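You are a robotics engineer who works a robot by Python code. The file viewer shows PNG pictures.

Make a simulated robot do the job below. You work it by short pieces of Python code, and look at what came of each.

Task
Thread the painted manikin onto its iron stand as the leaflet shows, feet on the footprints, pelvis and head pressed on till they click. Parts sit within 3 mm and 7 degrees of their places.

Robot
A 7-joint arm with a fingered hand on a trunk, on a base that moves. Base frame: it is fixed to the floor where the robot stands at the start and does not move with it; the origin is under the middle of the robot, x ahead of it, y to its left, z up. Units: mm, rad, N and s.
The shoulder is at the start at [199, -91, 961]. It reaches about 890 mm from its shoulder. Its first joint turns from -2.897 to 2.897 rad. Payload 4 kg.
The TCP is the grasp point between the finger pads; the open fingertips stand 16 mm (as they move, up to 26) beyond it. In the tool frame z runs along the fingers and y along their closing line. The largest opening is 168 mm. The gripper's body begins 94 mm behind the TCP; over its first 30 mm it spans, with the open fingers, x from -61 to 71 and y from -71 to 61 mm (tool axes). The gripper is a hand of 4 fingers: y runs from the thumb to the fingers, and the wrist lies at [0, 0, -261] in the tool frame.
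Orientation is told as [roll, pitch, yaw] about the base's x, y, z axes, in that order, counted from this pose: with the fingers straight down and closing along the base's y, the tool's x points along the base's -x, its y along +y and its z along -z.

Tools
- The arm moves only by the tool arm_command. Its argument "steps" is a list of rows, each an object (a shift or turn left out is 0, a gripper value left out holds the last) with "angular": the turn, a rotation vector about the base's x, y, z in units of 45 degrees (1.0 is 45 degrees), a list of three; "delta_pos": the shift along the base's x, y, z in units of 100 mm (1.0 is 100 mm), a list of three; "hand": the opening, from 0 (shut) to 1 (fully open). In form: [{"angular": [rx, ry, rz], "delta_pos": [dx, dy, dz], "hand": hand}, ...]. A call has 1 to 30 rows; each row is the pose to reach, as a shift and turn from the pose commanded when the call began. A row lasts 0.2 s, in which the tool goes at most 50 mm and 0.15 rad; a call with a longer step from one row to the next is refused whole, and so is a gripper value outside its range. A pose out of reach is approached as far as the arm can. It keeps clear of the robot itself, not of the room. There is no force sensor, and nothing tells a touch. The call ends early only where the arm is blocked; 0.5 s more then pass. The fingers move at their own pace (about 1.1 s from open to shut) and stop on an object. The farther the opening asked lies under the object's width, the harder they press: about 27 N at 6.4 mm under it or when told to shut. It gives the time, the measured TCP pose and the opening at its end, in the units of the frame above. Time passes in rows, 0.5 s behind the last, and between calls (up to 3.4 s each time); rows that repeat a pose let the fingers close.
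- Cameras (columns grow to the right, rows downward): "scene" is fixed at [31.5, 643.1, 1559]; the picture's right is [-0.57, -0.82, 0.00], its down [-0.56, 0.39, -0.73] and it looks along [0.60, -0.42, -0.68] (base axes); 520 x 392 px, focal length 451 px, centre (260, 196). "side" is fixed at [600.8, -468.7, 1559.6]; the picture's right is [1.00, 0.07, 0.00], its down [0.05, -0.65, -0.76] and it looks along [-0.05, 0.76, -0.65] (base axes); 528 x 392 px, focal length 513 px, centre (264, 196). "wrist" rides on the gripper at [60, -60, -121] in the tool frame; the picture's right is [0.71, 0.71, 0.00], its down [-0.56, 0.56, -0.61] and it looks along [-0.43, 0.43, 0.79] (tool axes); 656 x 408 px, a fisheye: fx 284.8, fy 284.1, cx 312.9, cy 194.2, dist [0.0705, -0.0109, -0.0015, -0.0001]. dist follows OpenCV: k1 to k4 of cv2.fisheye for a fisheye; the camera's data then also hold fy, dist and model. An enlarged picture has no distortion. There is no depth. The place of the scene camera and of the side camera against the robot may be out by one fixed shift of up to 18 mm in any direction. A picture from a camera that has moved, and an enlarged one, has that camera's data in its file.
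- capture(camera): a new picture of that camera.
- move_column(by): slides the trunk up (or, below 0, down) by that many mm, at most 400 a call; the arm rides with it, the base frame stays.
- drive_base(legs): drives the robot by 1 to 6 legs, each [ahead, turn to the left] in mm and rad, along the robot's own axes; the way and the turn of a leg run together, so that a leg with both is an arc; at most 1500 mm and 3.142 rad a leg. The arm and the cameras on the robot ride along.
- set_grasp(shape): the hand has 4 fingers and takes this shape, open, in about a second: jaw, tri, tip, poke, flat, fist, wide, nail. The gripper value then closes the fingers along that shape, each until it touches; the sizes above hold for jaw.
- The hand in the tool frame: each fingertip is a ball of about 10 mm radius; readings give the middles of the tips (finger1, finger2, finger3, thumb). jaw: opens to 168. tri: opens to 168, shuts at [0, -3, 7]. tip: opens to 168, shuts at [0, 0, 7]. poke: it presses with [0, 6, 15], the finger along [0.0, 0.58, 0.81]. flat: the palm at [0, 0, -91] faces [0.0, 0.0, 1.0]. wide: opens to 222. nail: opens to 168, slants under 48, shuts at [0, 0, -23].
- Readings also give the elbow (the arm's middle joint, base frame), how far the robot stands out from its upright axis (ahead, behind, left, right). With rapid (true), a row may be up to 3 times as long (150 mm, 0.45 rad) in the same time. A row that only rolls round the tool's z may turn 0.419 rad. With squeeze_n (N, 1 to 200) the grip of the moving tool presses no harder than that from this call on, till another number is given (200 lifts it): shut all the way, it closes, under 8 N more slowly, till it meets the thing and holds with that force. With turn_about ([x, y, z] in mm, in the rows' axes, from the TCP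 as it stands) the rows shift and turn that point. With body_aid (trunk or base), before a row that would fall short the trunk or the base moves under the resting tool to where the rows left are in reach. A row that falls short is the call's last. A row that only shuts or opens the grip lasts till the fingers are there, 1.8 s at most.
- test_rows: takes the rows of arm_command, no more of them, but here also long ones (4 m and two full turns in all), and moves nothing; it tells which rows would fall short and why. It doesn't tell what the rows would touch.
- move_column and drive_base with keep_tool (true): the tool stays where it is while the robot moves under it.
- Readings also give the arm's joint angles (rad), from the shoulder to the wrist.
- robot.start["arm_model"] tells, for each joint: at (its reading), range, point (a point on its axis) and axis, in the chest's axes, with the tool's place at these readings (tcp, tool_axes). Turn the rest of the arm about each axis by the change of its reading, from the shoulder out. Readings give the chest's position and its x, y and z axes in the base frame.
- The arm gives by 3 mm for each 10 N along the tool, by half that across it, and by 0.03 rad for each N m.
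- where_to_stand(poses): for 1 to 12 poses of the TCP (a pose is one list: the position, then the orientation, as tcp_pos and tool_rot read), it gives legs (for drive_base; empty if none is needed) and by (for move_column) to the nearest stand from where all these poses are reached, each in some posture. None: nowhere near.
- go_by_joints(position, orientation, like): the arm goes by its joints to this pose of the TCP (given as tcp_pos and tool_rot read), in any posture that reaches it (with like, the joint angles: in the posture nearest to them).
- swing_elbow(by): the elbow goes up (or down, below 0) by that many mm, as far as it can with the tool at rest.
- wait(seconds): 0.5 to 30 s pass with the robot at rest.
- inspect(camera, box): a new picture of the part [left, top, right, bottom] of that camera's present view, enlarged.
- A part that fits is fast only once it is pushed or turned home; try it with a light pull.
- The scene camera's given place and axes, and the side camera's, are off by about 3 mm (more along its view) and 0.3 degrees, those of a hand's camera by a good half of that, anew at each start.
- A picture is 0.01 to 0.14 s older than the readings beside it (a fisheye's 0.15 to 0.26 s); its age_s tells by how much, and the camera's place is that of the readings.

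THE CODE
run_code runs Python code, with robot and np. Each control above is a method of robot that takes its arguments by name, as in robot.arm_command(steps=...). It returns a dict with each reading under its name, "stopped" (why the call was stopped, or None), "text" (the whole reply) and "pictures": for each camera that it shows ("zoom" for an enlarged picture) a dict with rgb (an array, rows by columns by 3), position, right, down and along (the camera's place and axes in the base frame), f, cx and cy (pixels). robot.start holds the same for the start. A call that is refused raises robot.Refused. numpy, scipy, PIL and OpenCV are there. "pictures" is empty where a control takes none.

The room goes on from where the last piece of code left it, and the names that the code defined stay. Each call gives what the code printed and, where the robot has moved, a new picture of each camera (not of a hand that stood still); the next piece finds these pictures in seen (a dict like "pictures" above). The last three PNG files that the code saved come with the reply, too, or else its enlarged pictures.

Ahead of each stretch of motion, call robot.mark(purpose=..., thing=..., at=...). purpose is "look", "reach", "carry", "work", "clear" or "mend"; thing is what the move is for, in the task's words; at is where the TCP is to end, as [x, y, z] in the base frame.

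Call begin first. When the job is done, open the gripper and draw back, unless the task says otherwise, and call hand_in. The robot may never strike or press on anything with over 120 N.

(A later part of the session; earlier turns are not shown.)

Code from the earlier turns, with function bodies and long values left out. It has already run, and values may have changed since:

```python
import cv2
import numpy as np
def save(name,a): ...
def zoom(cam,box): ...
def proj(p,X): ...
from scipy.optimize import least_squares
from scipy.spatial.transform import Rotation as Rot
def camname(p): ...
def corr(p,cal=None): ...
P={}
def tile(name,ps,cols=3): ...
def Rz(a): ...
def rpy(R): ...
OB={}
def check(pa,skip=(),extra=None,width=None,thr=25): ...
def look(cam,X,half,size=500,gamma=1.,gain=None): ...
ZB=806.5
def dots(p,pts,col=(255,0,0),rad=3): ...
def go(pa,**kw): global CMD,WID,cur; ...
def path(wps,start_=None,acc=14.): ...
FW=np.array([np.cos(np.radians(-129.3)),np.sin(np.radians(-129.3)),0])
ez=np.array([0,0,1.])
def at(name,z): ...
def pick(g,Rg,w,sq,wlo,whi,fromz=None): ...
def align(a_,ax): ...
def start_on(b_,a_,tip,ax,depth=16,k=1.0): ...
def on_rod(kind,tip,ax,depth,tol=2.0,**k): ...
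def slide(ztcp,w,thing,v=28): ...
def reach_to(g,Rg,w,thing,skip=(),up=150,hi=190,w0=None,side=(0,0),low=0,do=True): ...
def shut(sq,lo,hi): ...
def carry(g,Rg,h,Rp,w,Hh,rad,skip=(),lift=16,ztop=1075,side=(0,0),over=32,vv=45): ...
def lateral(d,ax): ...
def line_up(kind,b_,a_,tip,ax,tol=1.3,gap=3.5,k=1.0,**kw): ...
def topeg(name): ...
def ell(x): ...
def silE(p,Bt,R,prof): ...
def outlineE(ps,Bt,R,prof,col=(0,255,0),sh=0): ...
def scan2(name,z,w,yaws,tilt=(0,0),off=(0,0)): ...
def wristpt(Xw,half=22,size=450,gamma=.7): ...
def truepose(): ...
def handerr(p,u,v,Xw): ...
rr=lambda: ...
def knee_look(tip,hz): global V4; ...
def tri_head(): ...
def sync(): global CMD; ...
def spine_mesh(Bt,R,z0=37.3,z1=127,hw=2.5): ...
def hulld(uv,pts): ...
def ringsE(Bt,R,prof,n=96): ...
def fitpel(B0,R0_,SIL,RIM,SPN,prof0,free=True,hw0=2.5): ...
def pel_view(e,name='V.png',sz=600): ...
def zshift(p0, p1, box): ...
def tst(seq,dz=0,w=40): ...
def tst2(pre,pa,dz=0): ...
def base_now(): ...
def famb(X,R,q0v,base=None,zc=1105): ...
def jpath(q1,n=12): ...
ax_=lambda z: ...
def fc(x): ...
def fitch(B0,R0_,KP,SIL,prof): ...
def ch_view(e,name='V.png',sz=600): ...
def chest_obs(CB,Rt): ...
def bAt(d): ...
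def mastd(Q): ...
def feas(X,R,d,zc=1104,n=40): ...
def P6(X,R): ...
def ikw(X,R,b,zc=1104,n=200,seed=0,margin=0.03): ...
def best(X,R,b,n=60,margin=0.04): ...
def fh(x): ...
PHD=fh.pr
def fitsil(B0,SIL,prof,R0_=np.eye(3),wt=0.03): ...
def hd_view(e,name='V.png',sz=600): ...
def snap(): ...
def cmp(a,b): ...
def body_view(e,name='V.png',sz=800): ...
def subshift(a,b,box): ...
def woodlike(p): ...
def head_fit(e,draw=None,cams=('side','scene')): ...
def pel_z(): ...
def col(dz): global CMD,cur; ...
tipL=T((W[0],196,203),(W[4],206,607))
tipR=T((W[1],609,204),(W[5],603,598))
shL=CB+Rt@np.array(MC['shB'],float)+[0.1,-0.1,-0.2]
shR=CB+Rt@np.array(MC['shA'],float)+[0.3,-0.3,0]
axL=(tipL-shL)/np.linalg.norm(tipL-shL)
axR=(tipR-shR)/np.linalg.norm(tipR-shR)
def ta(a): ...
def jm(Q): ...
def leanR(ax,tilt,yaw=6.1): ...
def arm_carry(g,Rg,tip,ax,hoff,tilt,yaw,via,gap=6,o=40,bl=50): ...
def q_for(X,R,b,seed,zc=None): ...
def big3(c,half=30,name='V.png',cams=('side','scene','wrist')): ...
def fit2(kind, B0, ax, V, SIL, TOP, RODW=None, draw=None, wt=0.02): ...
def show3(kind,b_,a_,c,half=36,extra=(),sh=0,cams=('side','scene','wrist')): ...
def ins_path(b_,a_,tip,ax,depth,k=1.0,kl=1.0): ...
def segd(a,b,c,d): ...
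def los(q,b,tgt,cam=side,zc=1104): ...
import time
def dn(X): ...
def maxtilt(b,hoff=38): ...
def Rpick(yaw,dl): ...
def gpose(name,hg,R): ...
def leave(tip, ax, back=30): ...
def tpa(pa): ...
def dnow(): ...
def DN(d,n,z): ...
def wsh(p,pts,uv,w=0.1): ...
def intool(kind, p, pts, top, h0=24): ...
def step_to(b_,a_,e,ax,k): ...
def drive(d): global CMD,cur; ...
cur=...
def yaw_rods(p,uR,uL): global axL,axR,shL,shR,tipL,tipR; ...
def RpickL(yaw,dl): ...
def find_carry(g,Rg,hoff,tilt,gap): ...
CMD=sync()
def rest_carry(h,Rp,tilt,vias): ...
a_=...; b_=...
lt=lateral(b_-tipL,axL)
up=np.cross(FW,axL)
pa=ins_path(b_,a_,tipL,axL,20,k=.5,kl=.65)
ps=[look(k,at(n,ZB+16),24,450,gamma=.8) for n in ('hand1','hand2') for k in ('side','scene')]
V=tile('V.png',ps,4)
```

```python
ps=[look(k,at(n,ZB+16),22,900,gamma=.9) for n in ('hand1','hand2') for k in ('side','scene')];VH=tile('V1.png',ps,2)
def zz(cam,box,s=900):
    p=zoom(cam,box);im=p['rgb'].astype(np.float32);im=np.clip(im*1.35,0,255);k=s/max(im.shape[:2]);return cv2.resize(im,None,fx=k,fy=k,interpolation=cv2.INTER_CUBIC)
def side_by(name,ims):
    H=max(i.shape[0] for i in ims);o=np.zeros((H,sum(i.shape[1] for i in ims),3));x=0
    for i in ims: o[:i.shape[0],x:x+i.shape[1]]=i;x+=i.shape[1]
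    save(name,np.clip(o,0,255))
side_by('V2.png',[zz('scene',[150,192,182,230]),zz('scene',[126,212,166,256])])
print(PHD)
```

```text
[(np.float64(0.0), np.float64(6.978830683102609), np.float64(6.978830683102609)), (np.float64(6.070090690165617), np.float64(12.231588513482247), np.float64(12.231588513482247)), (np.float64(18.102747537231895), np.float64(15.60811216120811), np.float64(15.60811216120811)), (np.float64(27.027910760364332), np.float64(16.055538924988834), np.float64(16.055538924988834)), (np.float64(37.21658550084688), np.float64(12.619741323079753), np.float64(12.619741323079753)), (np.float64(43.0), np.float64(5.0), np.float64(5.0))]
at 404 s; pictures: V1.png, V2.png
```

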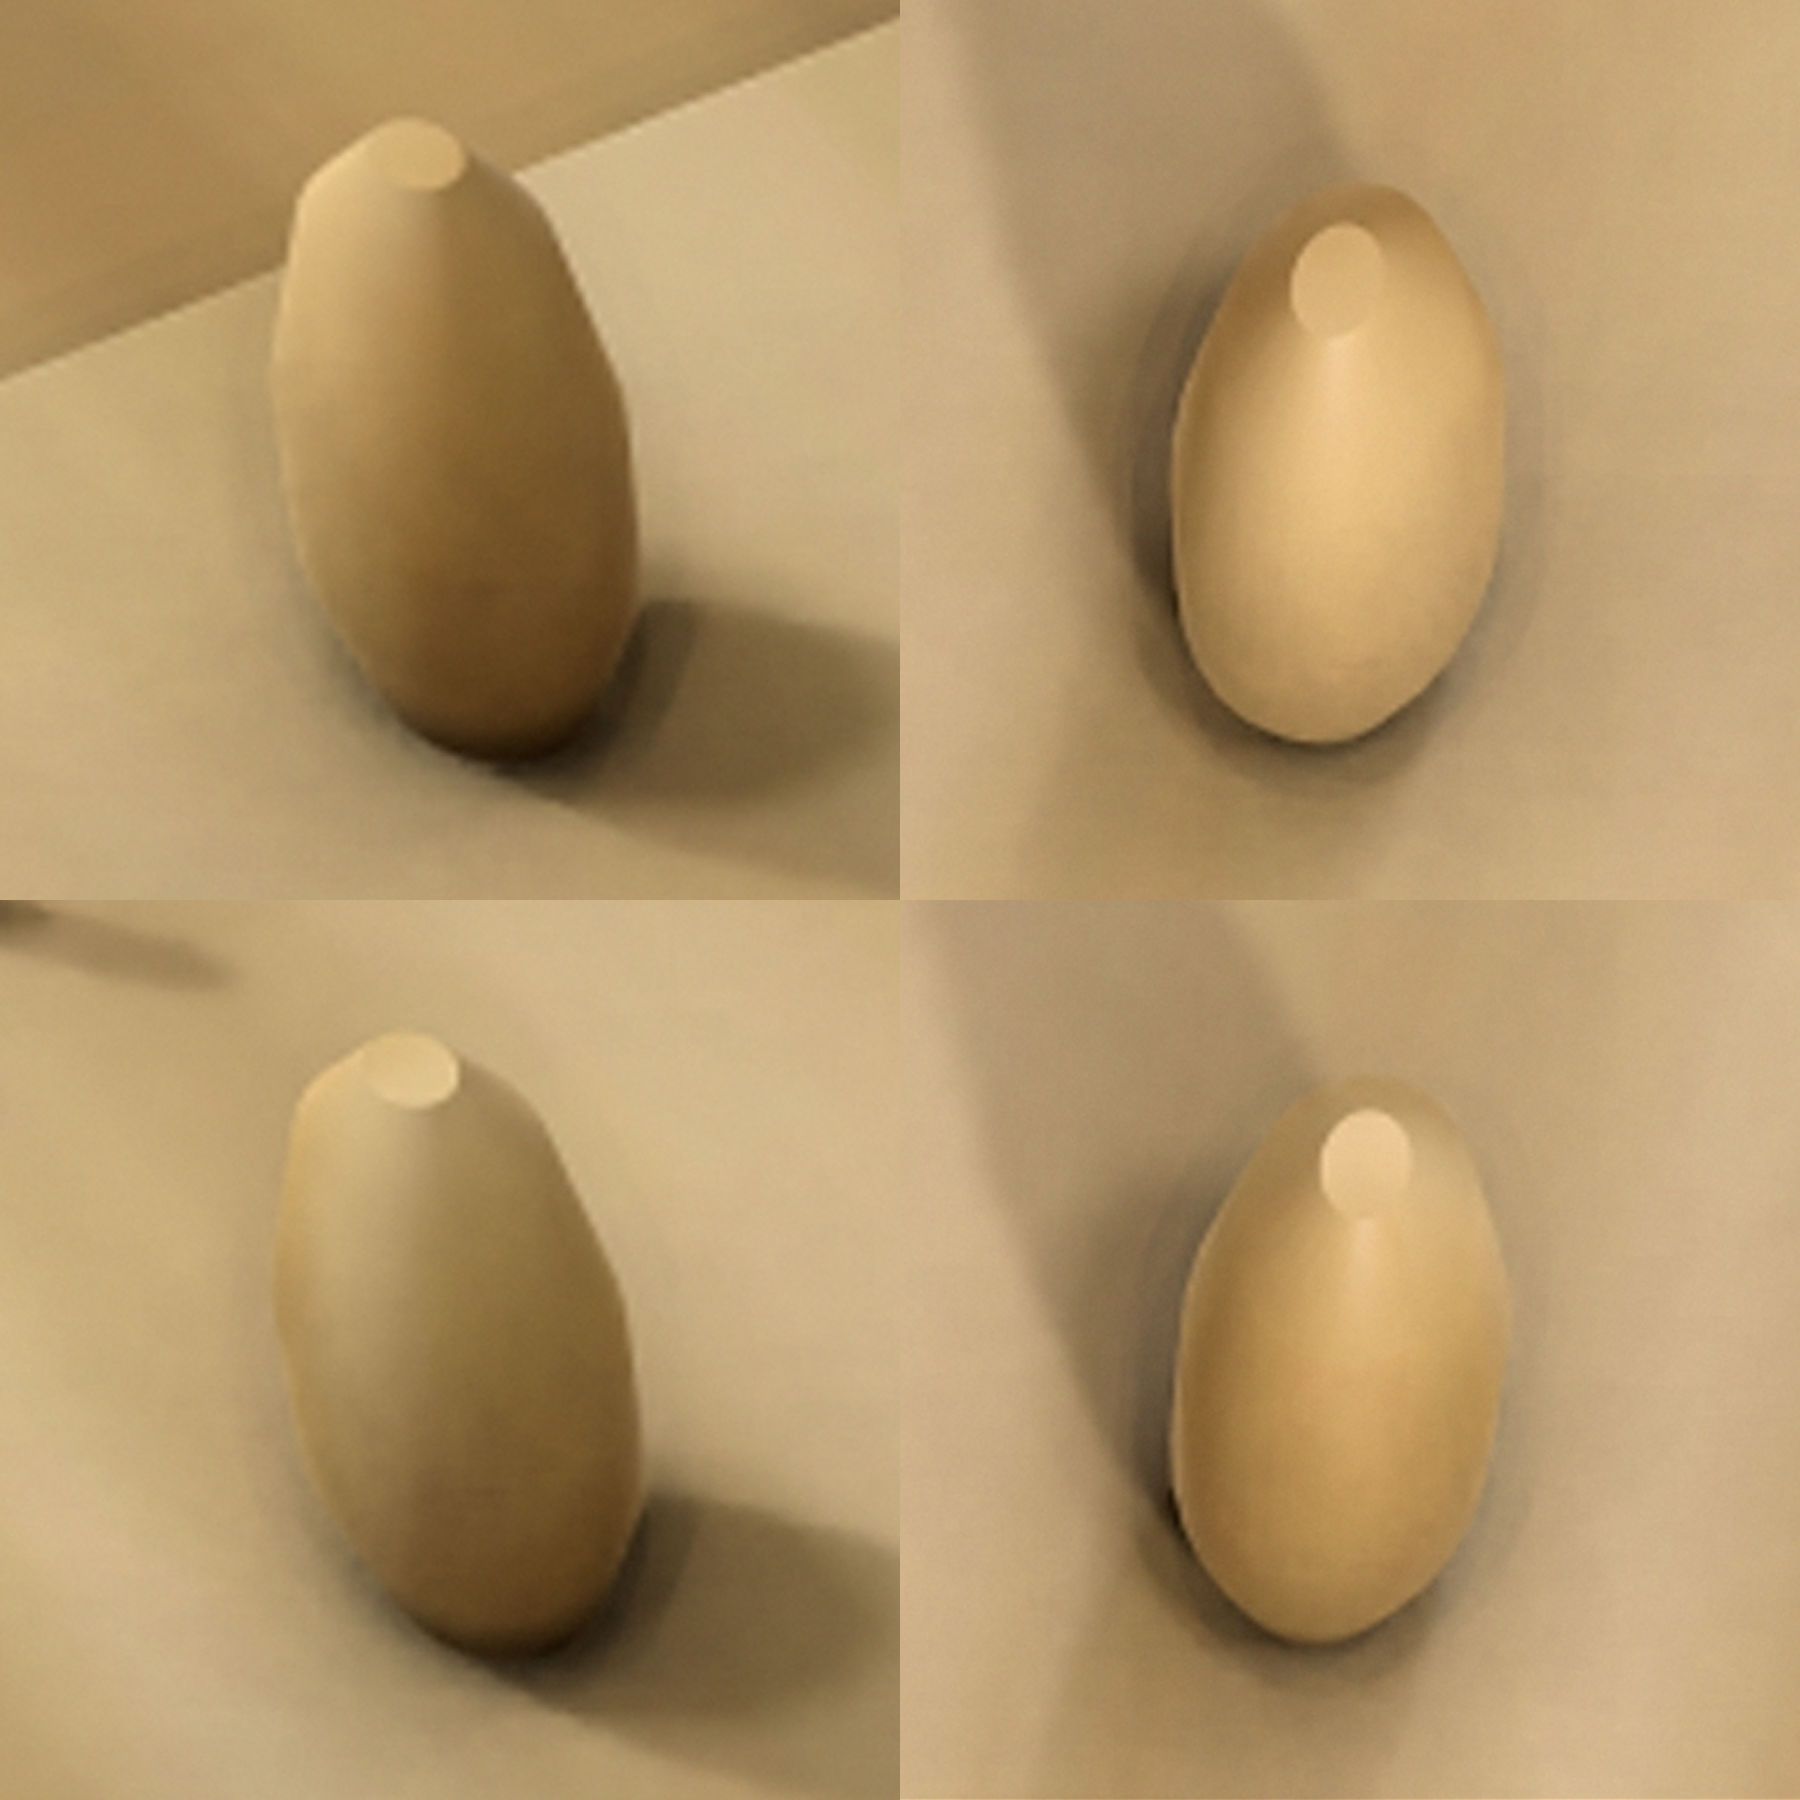

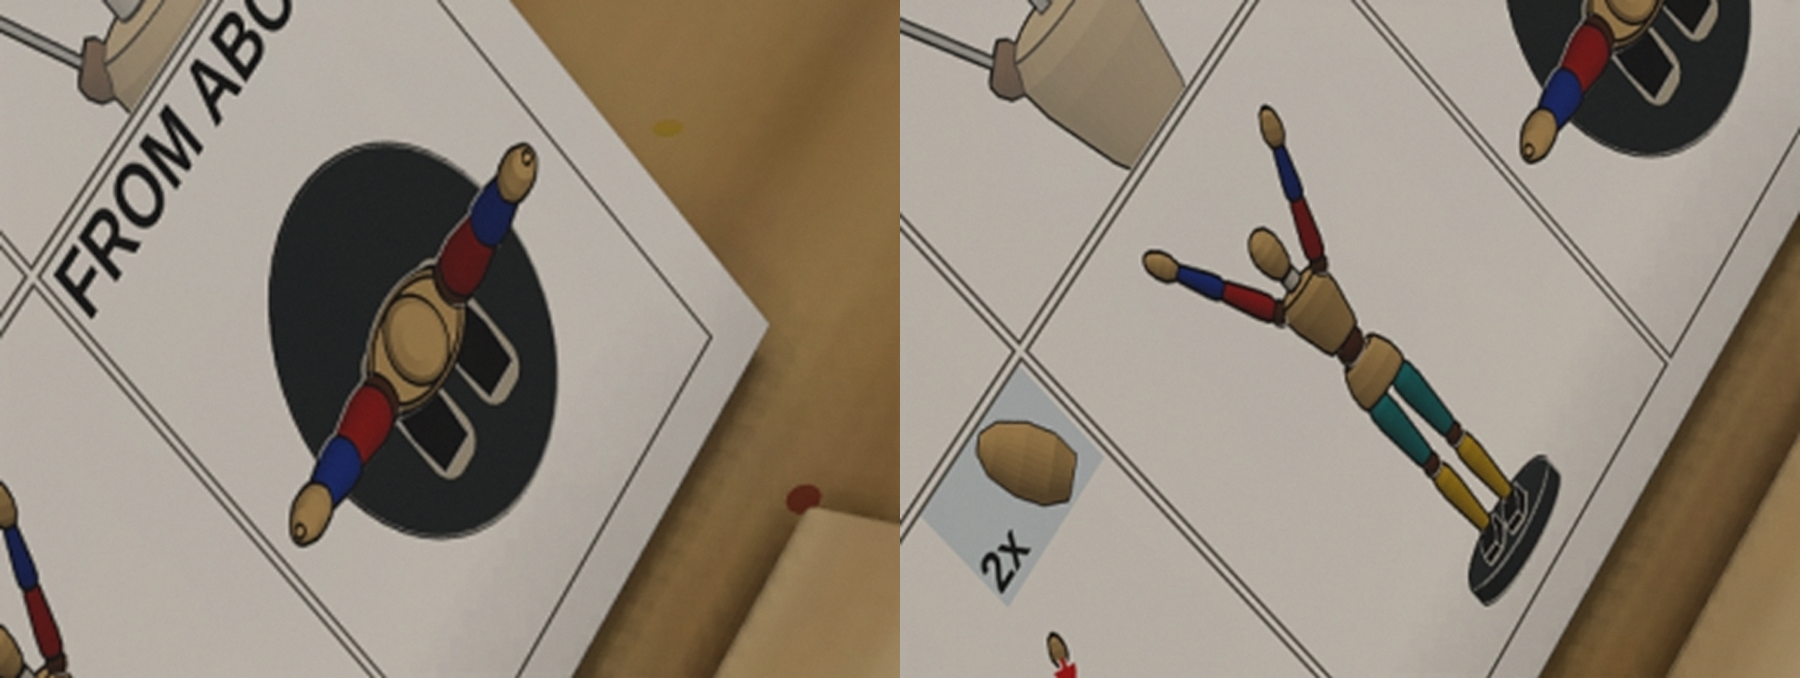

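```python
SH={0:[(301,192),(271,370),(290,520),(330,628),(400,712),(500,765),(590,715),(638,590),(625,395),(543,203),(408,117)],
1:[(1370,184),(1290,215),(1235,290),(1185,385),(1172,470),(1178,590),(1215,690),(1320,743),(1420,695),(1485,590),(1505,400),(1480,300),(1425,212)],
2:[(298,1103),(274,1290),(295,1430),(335,1530),(410,1618),(505,1658),(590,1612),(642,1490),(622,1290),(543,1110),(405,1032)],
3:[(1375,1075),(1290,1110),(1200,1240),(1180,1320),(1172,1440),(1190,1530),(1245,1610),(1320,1642),(1400,1605),(1470,1530),(1497,1430),(1510,1310),(1465,1135)]}
TH={0:[(366,148),(467,162),(408,117),(425,191)],1:[(1291,290),(1384,270),(1348,223),(1330,338)],2:[(362,1063),(459,1076),(405,1032),(418,1108)],3:[(1321,1166),(1412,1158),(1370,1109),(1362,1219)]}
def hprof(x): return [(0,x[6],x[11]),(x[16],x[7],x[12]),(x[17],x[8],x[13]),(x[18],x[9],x[14]),(x[19],x[10],x[15])]
def fh(x):
    pr=hprof(x);r=[]
    for i in range(4):
        j=i//2;B=np.r_[x[3*j:3*j+2],ZB+x[20]];R=Rz(x[3*j+2]);q=corr(VH[i]);sh=np.array([x[21],x[22]])*(i%2)
        r.append(hulld(proj(q,ringsE(B,R,pr))+sh,SH[i])/20.5);r.append(hulld(proj(q,ringsE(B,R,pr[-1:]))+sh,TH[i])/20.5*1.5)
    return np.r_[np.concatenate(r),(x[16:19]-[8,19,29])*.03,x[20]*.2,x[21:23]*.005,(x[6]-x[11])*.05]
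x0=np.r_[P['hand1'][:2],-35,P['hand2'][:2],-45,5.5,8.5,9.5,6.5,2.8,5,7,7.5,5,2.1,8,19,29,33.5,0,0,0]
s=least_squares(fh,x0);xh=s.x;print(xh.round(2),np.sqrt((s.fun**2).mean()));PHN=hprof(xh);print(np.round(PHN,1))
ps=[look(k,at(n,ZB+16),22,450,gamma=.9) for n in ('hand1','hand2') for k in ('side','scene')]
for i,p in enumerate(ps): outlineE([p],np.r_[xh[3*(i//2):3*(i//2)+2],ZB+xh[20]],Rz(xh[3*(i//2)+2]),PHN)
tile('V1.png',ps,4)
side_by('V2.png',[zz('side',[338,166,382,210]),zz('side',[316,150,350,190])])
```

```text
[353.99 430.76 -51.82 340.98 339.61 -51.82   6.68  10.21  10.49   7.68   3.05   4.58   7.76   7.95   5.65   2.16   7.61  18.6   28.73  33.27   0.5    2.99
   3.98] 0.10528078959949756
[[ 0.   6.7  4.6]
 [ 7.6 10.2  7.8]
 [18.6 10.5  8. ]
 [28.7  7.7  5.6]
 [33.3  3.1  2.2]]
at 404 s; pictures: V1.png, V2.png
```

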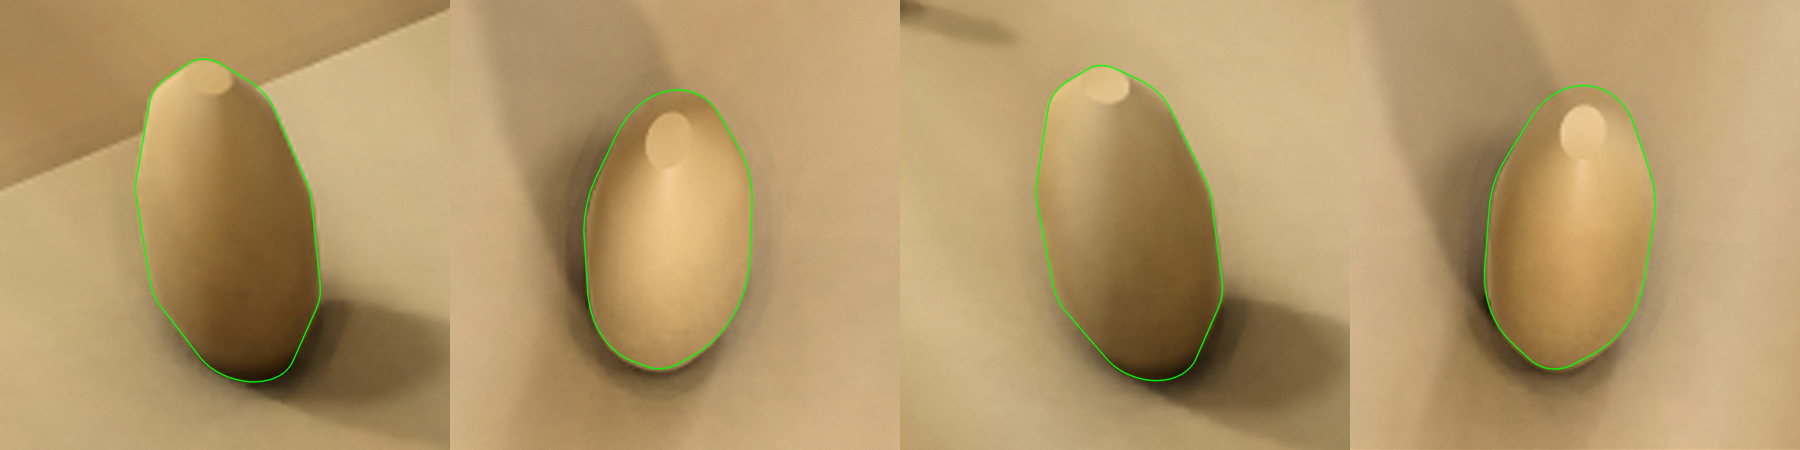

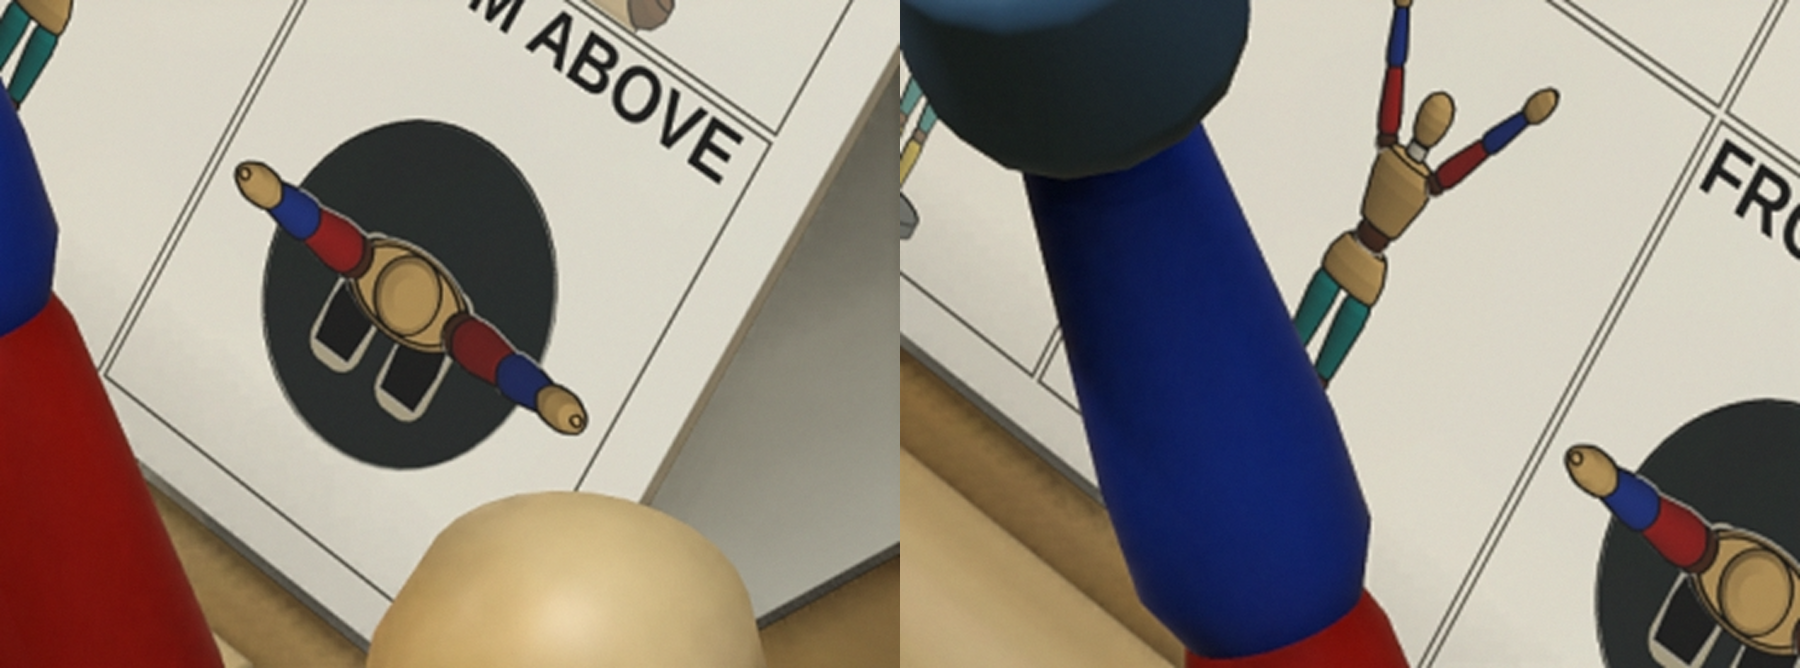

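```python
P['hand1'][:2]=xh[0:2];P['hand2'][:2]=xh[3:5];YH=-51.8
latA=np.degrees(np.arctan2(axR[1]-axL[1],axR[0]-axL[0]));print('arm plane',latA)
yP=latA+45;yG=YH+45
Rg=Rz(yG-yP)@leanR(axL,-1.5,yP);g=gpose('hand1',16.8,Rg)
X1=leave(tipL,axL,31);outL=np.r_[axL[:2]/np.linalg.norm(axL[:2]),0]
sel=None
for via in ([450,270,1060],[520,215,1160],[420,280,1060],[480,240,1120]):
    pa=path([(X1,leanR(axL,26,6.1),32,6,14),(X1+outL*45+[0,0,2],leanR(axL,18,5),32,25,32),(via,leanR(axL,0,-2),32,60,45),(g+[0,0,65],Rg,32,30,45),(g,Rg,32,0,14)],acc=11)
    t_=tpa(pa);print(via,len(pa),t_)
    if t_.startswith('every'): sel=pa;break
if sel and check(pa):
    robot.mark(purpose='reach',thing='wooden hand',at=list(map(float,g)))
    go(pa);print(pel_z());axc=ez
    ps=[look('wrist',at('hand1',ZB+16),30,620,gamma=.85),look('scene',at('hand1',ZB+16),36,620,gamma=.85),look('scene',(tipR+shR)/2+[0,0,10],60,620,gamma=.8),look('side',tipL-axL*15,25,620,gamma=.8)]
    for p in ps[2:]: dots(p,[tipR,tipL],(255,0,255))
    V=tile('V.png',ps,2)
```

```text
arm plane -37.98799377412053
[450, 270, 1060] 24 every row is in reach
24 rows; clearances {'board': (np.float64(3.8), 23), 'hand1': (np.float64(6.4), 22), 'blueL': (np.float64(11.4), 0), 'arms': (np.float64(12.6), 0)}
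every row is in reach
t 410.0 tcp [353.8 432.3 831.4] err [-0.3   1.68  1.1 ] [ 0.01  0.31 -0.08] w 31.9 [[25.0, -0.8, 6.6], [-0.2, 25.3, 6.9], [-25.7, -0.2, 7.3], [-0.2, -24.8, 6.7]] q [0.311, -2.351, 1.588, 0.028, -0.485, 1.51, 0.185] zc 1108.1
(0.18, -0.3)
at 410 s; pictures: scene, wrist, side, V.png
```

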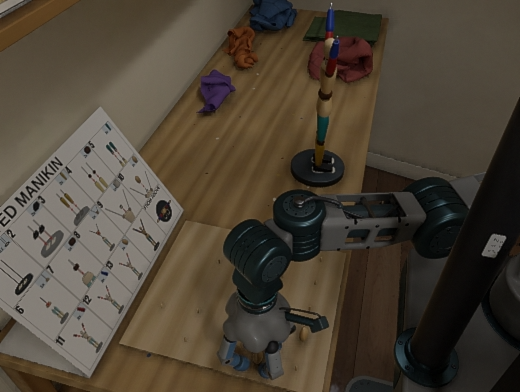

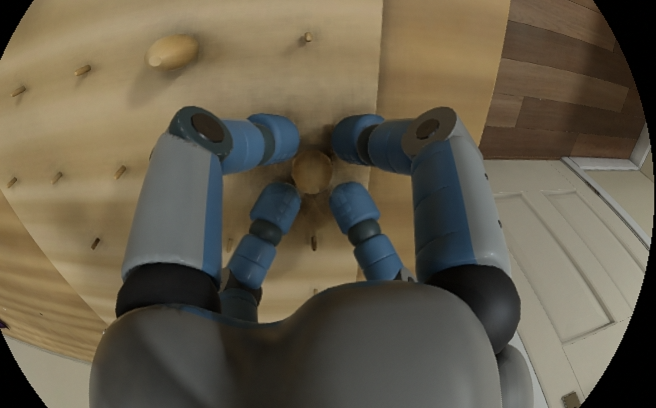

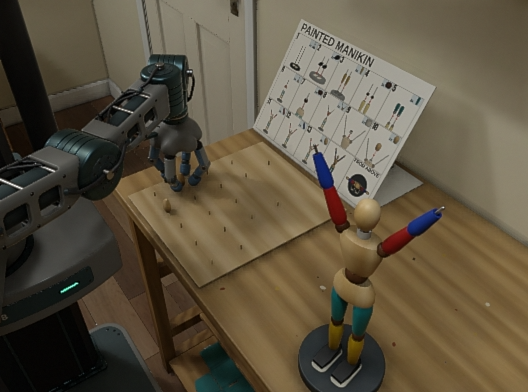

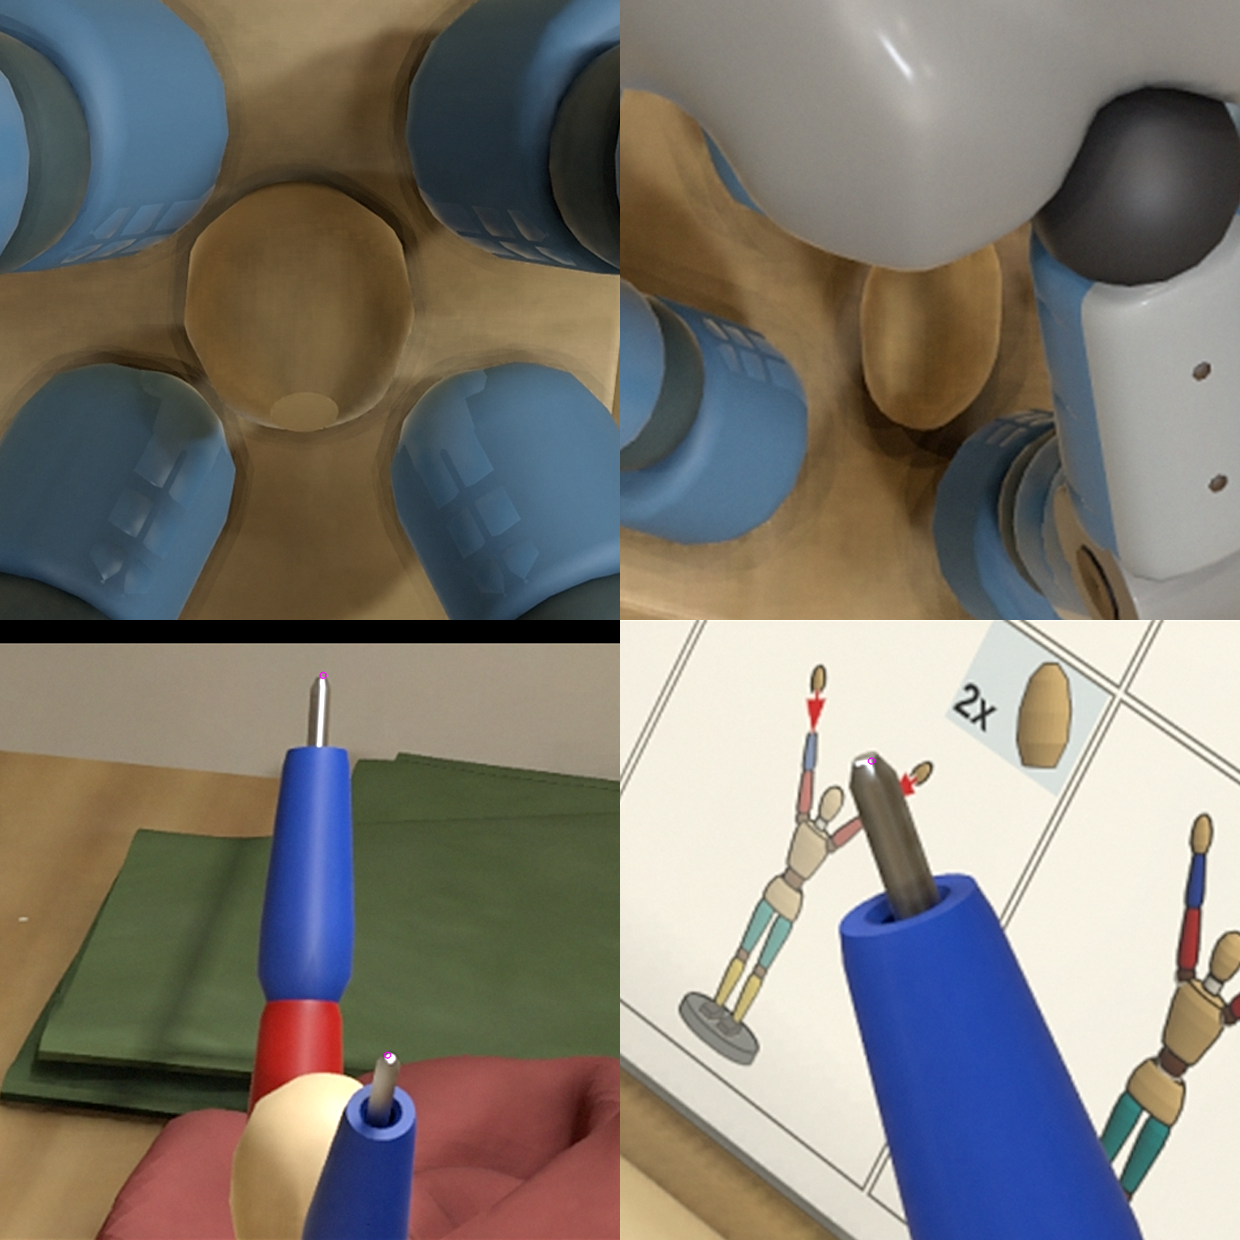

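```python
yaw_rods(V[2],322,390)
g2=g+[0.3,-1.3,-1.0]
aT=Rg.T@ez;bT=Rg.T@(at('hand1',ZB)-(g+[0,0,0.1]));xT=Rg.T@Rz(YH)[:,0]
def hand_R(ax,aT,xT,sg=1):
    # tool orientation that puts the part's axis on ax and its long axis in the arms' plane
    xw=np.cross(np.cross(ax,np.r_[np.cos(np.radians(latA)),np.sin(np.radians(latA)),0]),ax);xw/=np.linalg.norm(xw)
    return Rot.align_vectors([ax,xw*sg],[aT,xT],weights=[10,1])[0].as_matrix()
Rp=hand_R(axL,aT,xT);h=tipL+axL*7-Rp@bT;print(ta(-Rp[:,2]),h,bT,rpy(Rp))
exh=np.array([[0,0,z,10] for z in (-2,6,14)])
sel=None
for via in ([500,215,1185],[520,215,1185],[480,240,1190],[545,215,1180],[470,260,1170]):
    pa=path([(g2+[0,0,17],Rg,0,0,10),(via,leanR(axL,0,4),0,50,40),(h+outL*42+[0,0,6],leanR(axL,19.5,yP),0,25,30),(h+[0,0,4],Rp,0,3,12),(h,Rp,0,0,6)],start_=(g2,Rg,0),acc=10)
    t_=tpa([(g2,Rg,0)]+pa);print(via,len(pa),t_)
    if t_.startswith('every') and sel is None: sel=pa
```

```text
yaw [0.2  0.08] [-0.07 -0.06  0.25]
[ 767.29  -52.97 1197.21] [ 631.63   52.43 1196.86]
(np.float64(26.454793290229134), np.float64(142.51187993329572)) [ 620.27   61.15 1224.24] [-0.31 -0.31 23.89] [-0.34 -0.32  0.18]
[500, 215, 1185] 25 would fall short: row 15, 16, 17 (row 15: the arm can't take that pose from this posture; short by 10.0 mm and 0.0 rad; another posture of the arm rea
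[520, 215, 1185] 25 would fall short: row 15 (row 15: the arm can't take that pose from this posture; short by 7.0 mm and 0.0 rad; another posture of the arm reaches the 
[480, 240, 1190] 25 would fall short: row 14 (row 14: the arm can't take that pose from this posture; short by 8.0 mm and 0.0 rad; another posture of the arm reaches the 
[545, 215, 1180] 25 would fall short: row 16 (row 16: the arm can't take that pose from this posture; short by 27.0 mm and 0.017 rad; another posture of the arm reaches t
[470, 260, 1170] 26 would fall short: row 15 (row 15: the arm can't take that pose from this posture; short by 16.0 mm and 0.017 rad; another posture of the arm reaches t
at 410 s; pictures: scene, wrist, side
```

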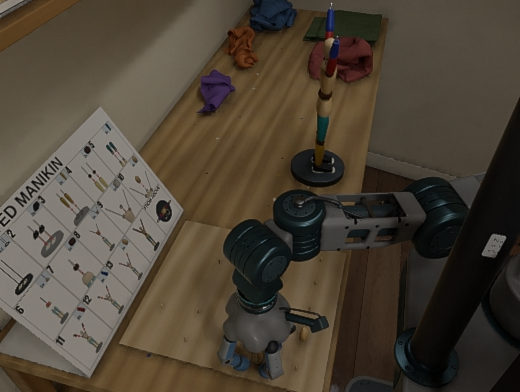

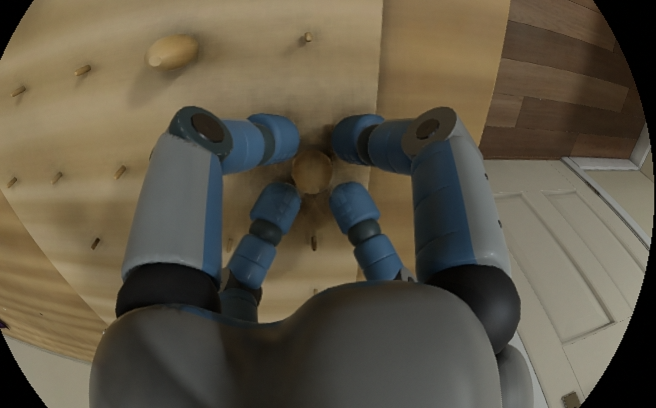

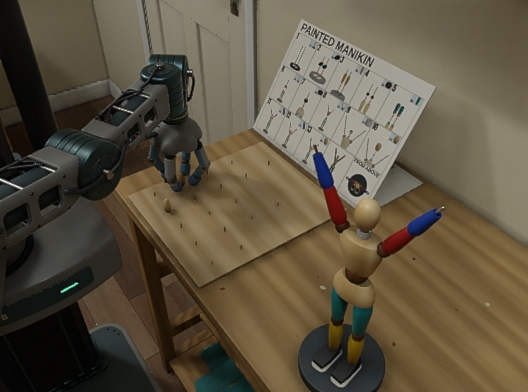

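```python
def mk(via,tl,v):
    return path([(g2+[0,0,17],Rg,0,0,10),(via,leanR(axL,tl,4),0,60,v),(h+outL*42+[0,0,6],leanR(axL,19.5,yP),0,25,30),(h+[0,0,4],Rp,0,3,12),(h,Rp,0,0,6)],start_=(g2,Rg,0),acc=10)
res=[];t0=time.time()
for d_,n_,z_ in ((-160,400,1190),(-160,440,1190),(-220,420,1180),(-100,440,1200),(-60,380,1200),(-120,400,1120),(-50,440,1140),(-160,470,1190)):
    for tl in (0,6):
        via=DN(d_,n_,z_);pa=mk(via,tl,40);t_=tpa(([(g2,Rg,0)]+pa)[:30]);print(d_,n_,z_,tl,via.round(),len(pa),t_[:115])
print(time.time()-t0)
```

```text
-160 400 1190 0 [ 432.  308. 1190.] 27 would fall short: row 14 (row 14: the arm can't take that pose from this posture; short by 21.0 mm and 0.017 rad; a
-160 400 1190 6 [ 432.  308. 1190.] 27 every row is in reach
-160 440 1190 0 [ 464.  333. 1190.] 27 every row is in reach
-160 440 1190 6 [ 464.  333. 1190.] 27 every row is in reach
-220 420 1180 0 [ 410.  367. 1180.] 28 every row is in reach
-220 420 1180 6 [ 410.  367. 1180.] 28 every row is in reach
-100 440 1200 0 [ 501.  286. 1200.] 26 would fall short: row 14, 15 (row 14: the arm can't take that pose from this posture; short by 10.0 mm and 0.0 rad;
-100 440 1200 6 [ 501.  286. 1200.] 26 every row is in reach
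-60 380 1200 0 [ 479.  217. 1200.] 25 would fall short: row 15 (row 15: the arm can't take that pose from this posture; short by 28.0 mm and 0.017 rad; a
-60 380 1200 6 [ 479.  217. 1200.] 25 every row is in reach
-120 400 1120 0 [ 457.  277. 1120.] 25 every row is in reach
-120 400 1120 6 [ 457.  277. 1120.] 25 every row is in reach
-50 440 1140 0 [ 533.  247. 1140.] 25 every row is in reach
-50 440 1140 6 [ 533.  247. 1140.] 25 every row is in reach
-160 470 1190 0 [ 487.  352. 1190.] 27 would fall short: row 14 (row 14: the arm can't take that pose from this posture; short by 30.0 mm and 0.017 rad; a
-160 470 1190 6 [ 487.  352. 1190.] 27 every row is in reach
5.811957597732544
at 410 s; pictures: scene, wrist, side
```

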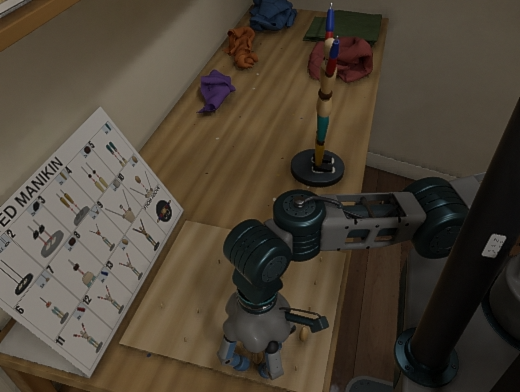

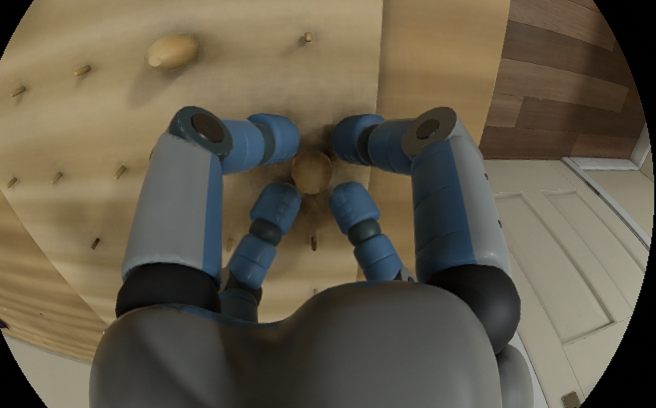

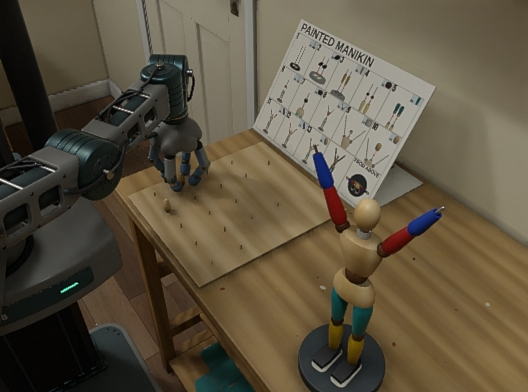

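```python
pa=mk(DN(-110,405,1130),6,40)
ok=check([(g2,Rg,0)]+pa,skip=('hand1',),extra=exh,width=18)
if ok:
    go([(g2,Rg,29)])
    if shut(2,12,24):
        print('rr',rr());topeg('hand1')
        VG=look('wrist',at('hand1',ZB+16),30,620,gamma=.8)
        print(tpa(pa))
        robot.mark(purpose='carry',thing='wooden hand',at=list(map(float,h)))
        go(pa);print(rr(),pel_z(),'out of reach' in cur['text']);axc=axL
        if np.linalg.norm(np.array(cur['tcp_pos'])-h)<6:
            c=tipL+axL*17
            V=tile('V.png',[look('side',c-axL*8,24,900,gamma=.75),look('scene',c,30,900,gamma=.75),look('wrist',c,30,900,gamma=.75),look('wrist',c,70,900,gamma=.75)],2)
```

```text
26 rows; clearances {'board': (np.float64(-1.2), 0), 'arms': (np.float64(4.9), 25), 'blueL': (np.float64(8.4), 25)}
every row is in reach
t 410.7 tcp [354.6 430.8 828.5] err [ 0.2   1.48 -0.8 ] [ 0.01  0.31 -0.08] w 31.1 [[22.6, 0.1, 5.0], [0.1, 21.0, 5.5], [-22.1, -0.6, 4.5], [-0.8, -22.8, 6.1]] q [0.325, -2.358, 1.593, 0.023, -0.49, 1.51, 0.185] zc 1108.1
t 411.9 tcp [354.7 431.1 828.9] err [ 0.3   1.78 -0.4 ] [ 0.01  0.31 -0.08] w 18.7 [[16.5, -0.3, 5.4], [0.8, 17.8, 6.2], [-17.0, 0.4, 5.8], [0.2, -17.8, 5.6]] q [0.323, -2.356, 1.592, 0.024, -0.49, 1.51, 0.185] zc 1108.1
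rr 17.281631074362316
every row is in reach
t 418.1 tcp [ 621.    60.4 1223.8] err [ 0.73 -0.75 -0.44] [ 0.09 -0.12  0.11] w 17.4 [[16.5, -0.3, 5.4], [0.8, 17.8, 6.2], [-17.0, 0.4, 5.8], [0.2, -17.8, 5.6]] q [0.051, -1.295, 0.524, 0.585, -1.115, 2.002, -0.314] zc 1108.1
17.281631074362316 (0.12, -0.25) False
at 418 s; pictures: scene, wrist, side, V.png
```

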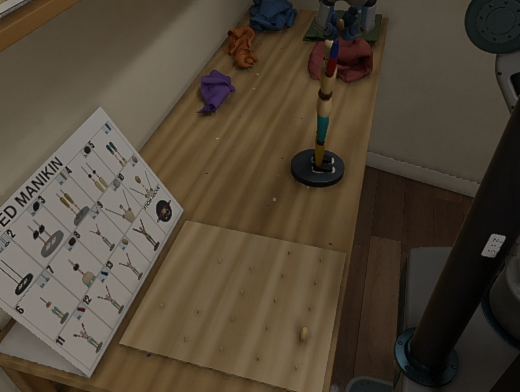

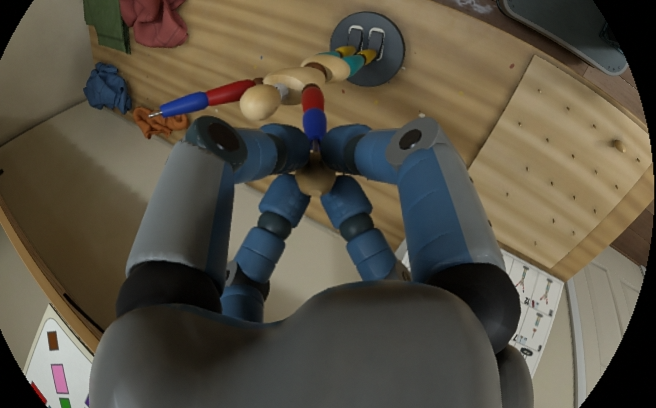

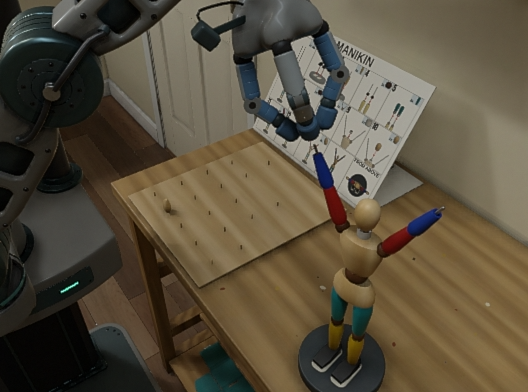

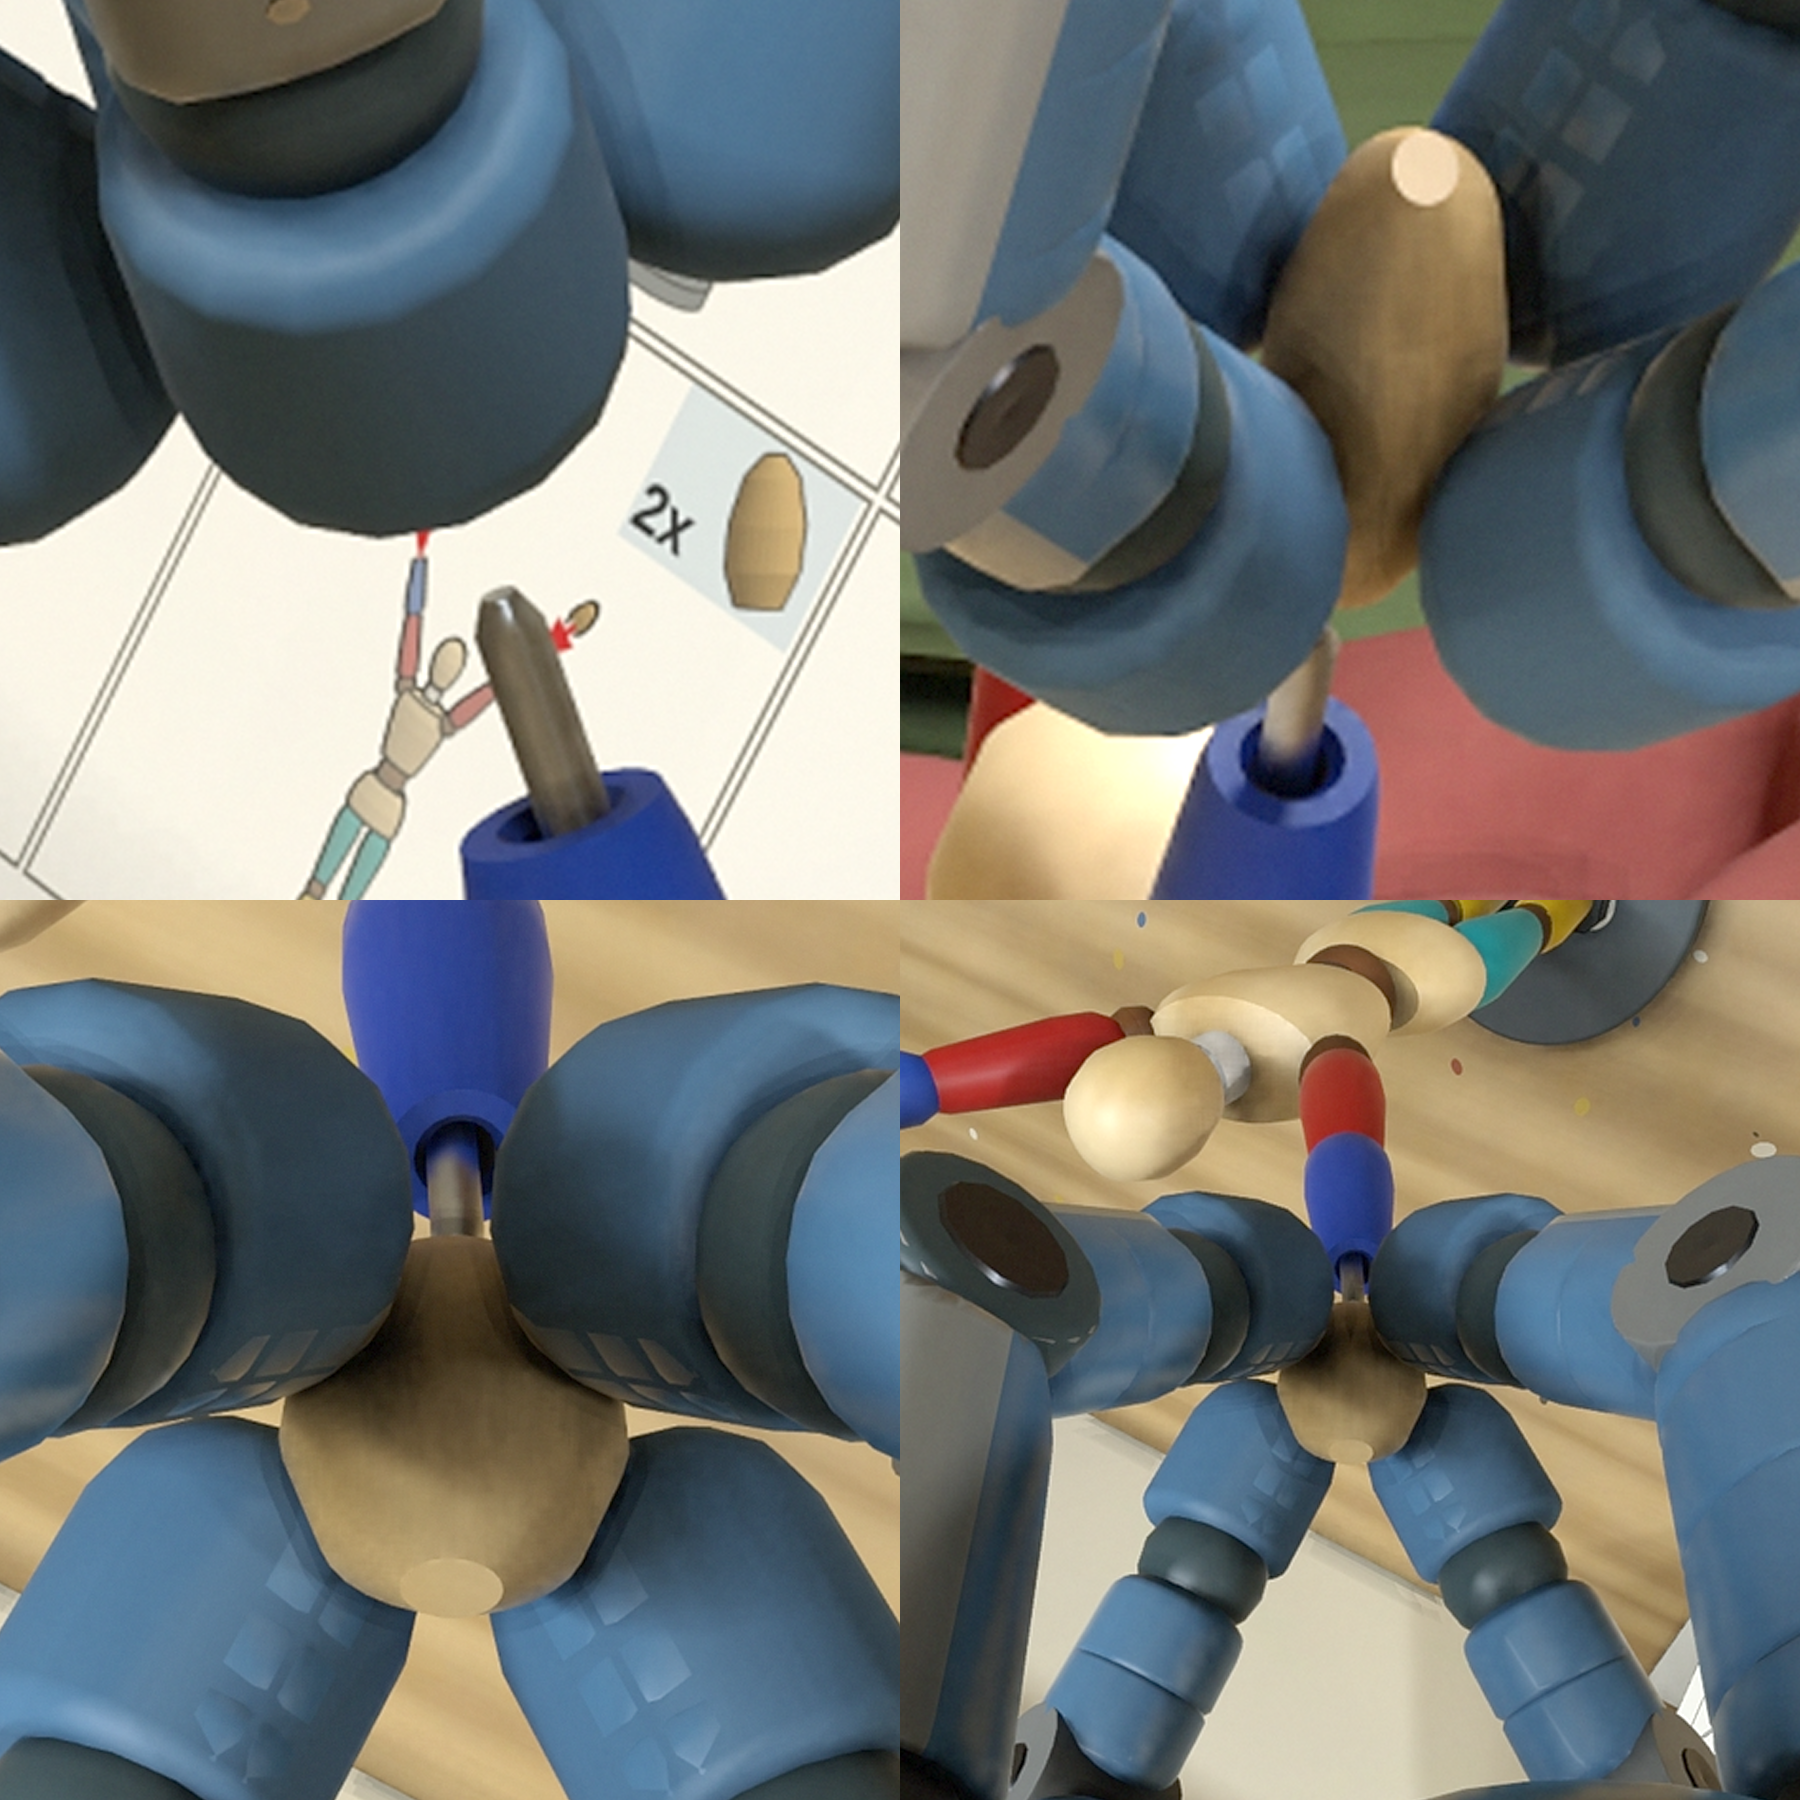

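```python
def fit3(B0,R0,V,SIL,TOP,RODW=None,wt=0.02,TOPE={}):
    pr=PHN;Hh=pr[-1][0]
    def un(x): return B0+x[:3],R0@Rot.from_rotvec(np.radians(x[3:6])).as_matrix()
    def f(x):
        Bt,R=un(x);r=[x[6:9]*.2,x[3:6]*wt]
        for i,p in enumerate(V):
            q=corr(p);sh=x[6:9] if camname(p)=='wrist' else 0;sc=p['f']/((Bt-q['position'])@q['along'])
            if i in SIL: r.append(hulld(proj(q,ringsE(Bt-sh,R,pr)),SIL[i])/sc)
            if i in TOP: r.append((proj(q,Bt-sh+R[:,2]*Hh)[0]-TOP[i])/sc*1.5)
            if RODW is not None and i==RODW[3]:
                tp,a2,pts,_=RODW;uv=proj(q,[tp-sh,tp-sh-a2*20]);d=uv[1]-uv[0];d/=np.linalg.norm(d);n=np.array([-d[1],d[0]])
                r.append((np.array(pts)-uv[0])@n/sc*1.5)
        return np.concatenate(r)
    s=least_squares(f,np.zeros(9));Bt,R=un(s.x)
    print('bottom',Bt,'axis',ta(R[:,2]),'rot',s.x[3:6],'wshift',s.x[6:9],'rms',np.sqrt((s.fun[6:]**2).mean()).round(2),s.fun[6:].round(1))
    return Bt,R,s.x[6:9]
def RH(ax):
    l=np.r_[np.cos(np.radians(latA)),np.sin(np.radians(latA)),0];x=np.cross(np.cross(ax,l),ax);x/=np.linalg.norm(x);return np.c_[x,np.cross(ax,x),ax]
b_,R_,sh=fit3(tipL+axL*7,RH(axL),V,{1:[(1410,127),(1345,165),(1283,265),(1262,360),(1500,215),(1509,340),(1500,400),(1355,606),(1395,590),(1415,565)],
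 2:[(279,1440),(290,1390),(330,1568),(630,1450),(624,1400),(578,1575),(451,1617),(455,1236),(415,1243),(490,1243)]},{1:(1425,170),2:(451,1587)},RODW=(tipL,axL,[(456,1225),(453,1150)],2))
a_=R_[:,2];lt=lateral(b_-tipL,axL);up=np.cross(FW,axL);print(lt,'FW',lt@FW,'inplane',lt@up,(b_-tipL)@axL,np.degrees(np.cross(a_,axL)))
print(proj(corr(V[0]),[tipL,tipL-axL*12.5]),proj(corr(V[1]),[tipL,tipL-axL*12.5]))
c=tipL+axL*17;ps=[look('scene',c,30,900,gamma=.75),look('wrist',c,30,900,gamma=.75)];outlineE(ps,b_,R_,PHN,sh=sh)
for p,s_ in zip(ps,(0,sh)): dots(p,[b_-s_],(0,255,0));dots(p,[tipL-s_+axL*k for k in (-12.5,0,(b_-tipL)@axL)],(255,0,255))
tile('V1.png',ps,2);
```

```text
bottom [ 628.14   54.09 1204.64] axis (np.float64(25.35369357975936), np.float64(145.0610325319302)) rot [ 1.03  2.65 -1.89] wshift [ 2.03 -1.29 -2.33] rms 0.19 [ 0.  -0.1  0.1 -0.1 -0.1 -0.1  0.1 -0.2  0.2 -0.1  0.1 -0.1  0.5  0.2  0.1  0.4  0.3  0.3 -0.1  0.  -0.1 -0.2  0.2  0.1 -0.1  0.2]
[-0.28 -0.8   0.14] FW 0.7971509161014372 inplane -0.32839716683916964 8.644355767869257 [-2.37 -1.49 -0.51]
[[503.35 603.14]
 [576.59 813.36]] [[1314.57  618.53]
 [1289.35  738.45]]
at 418 s; pictures: V1.png
```

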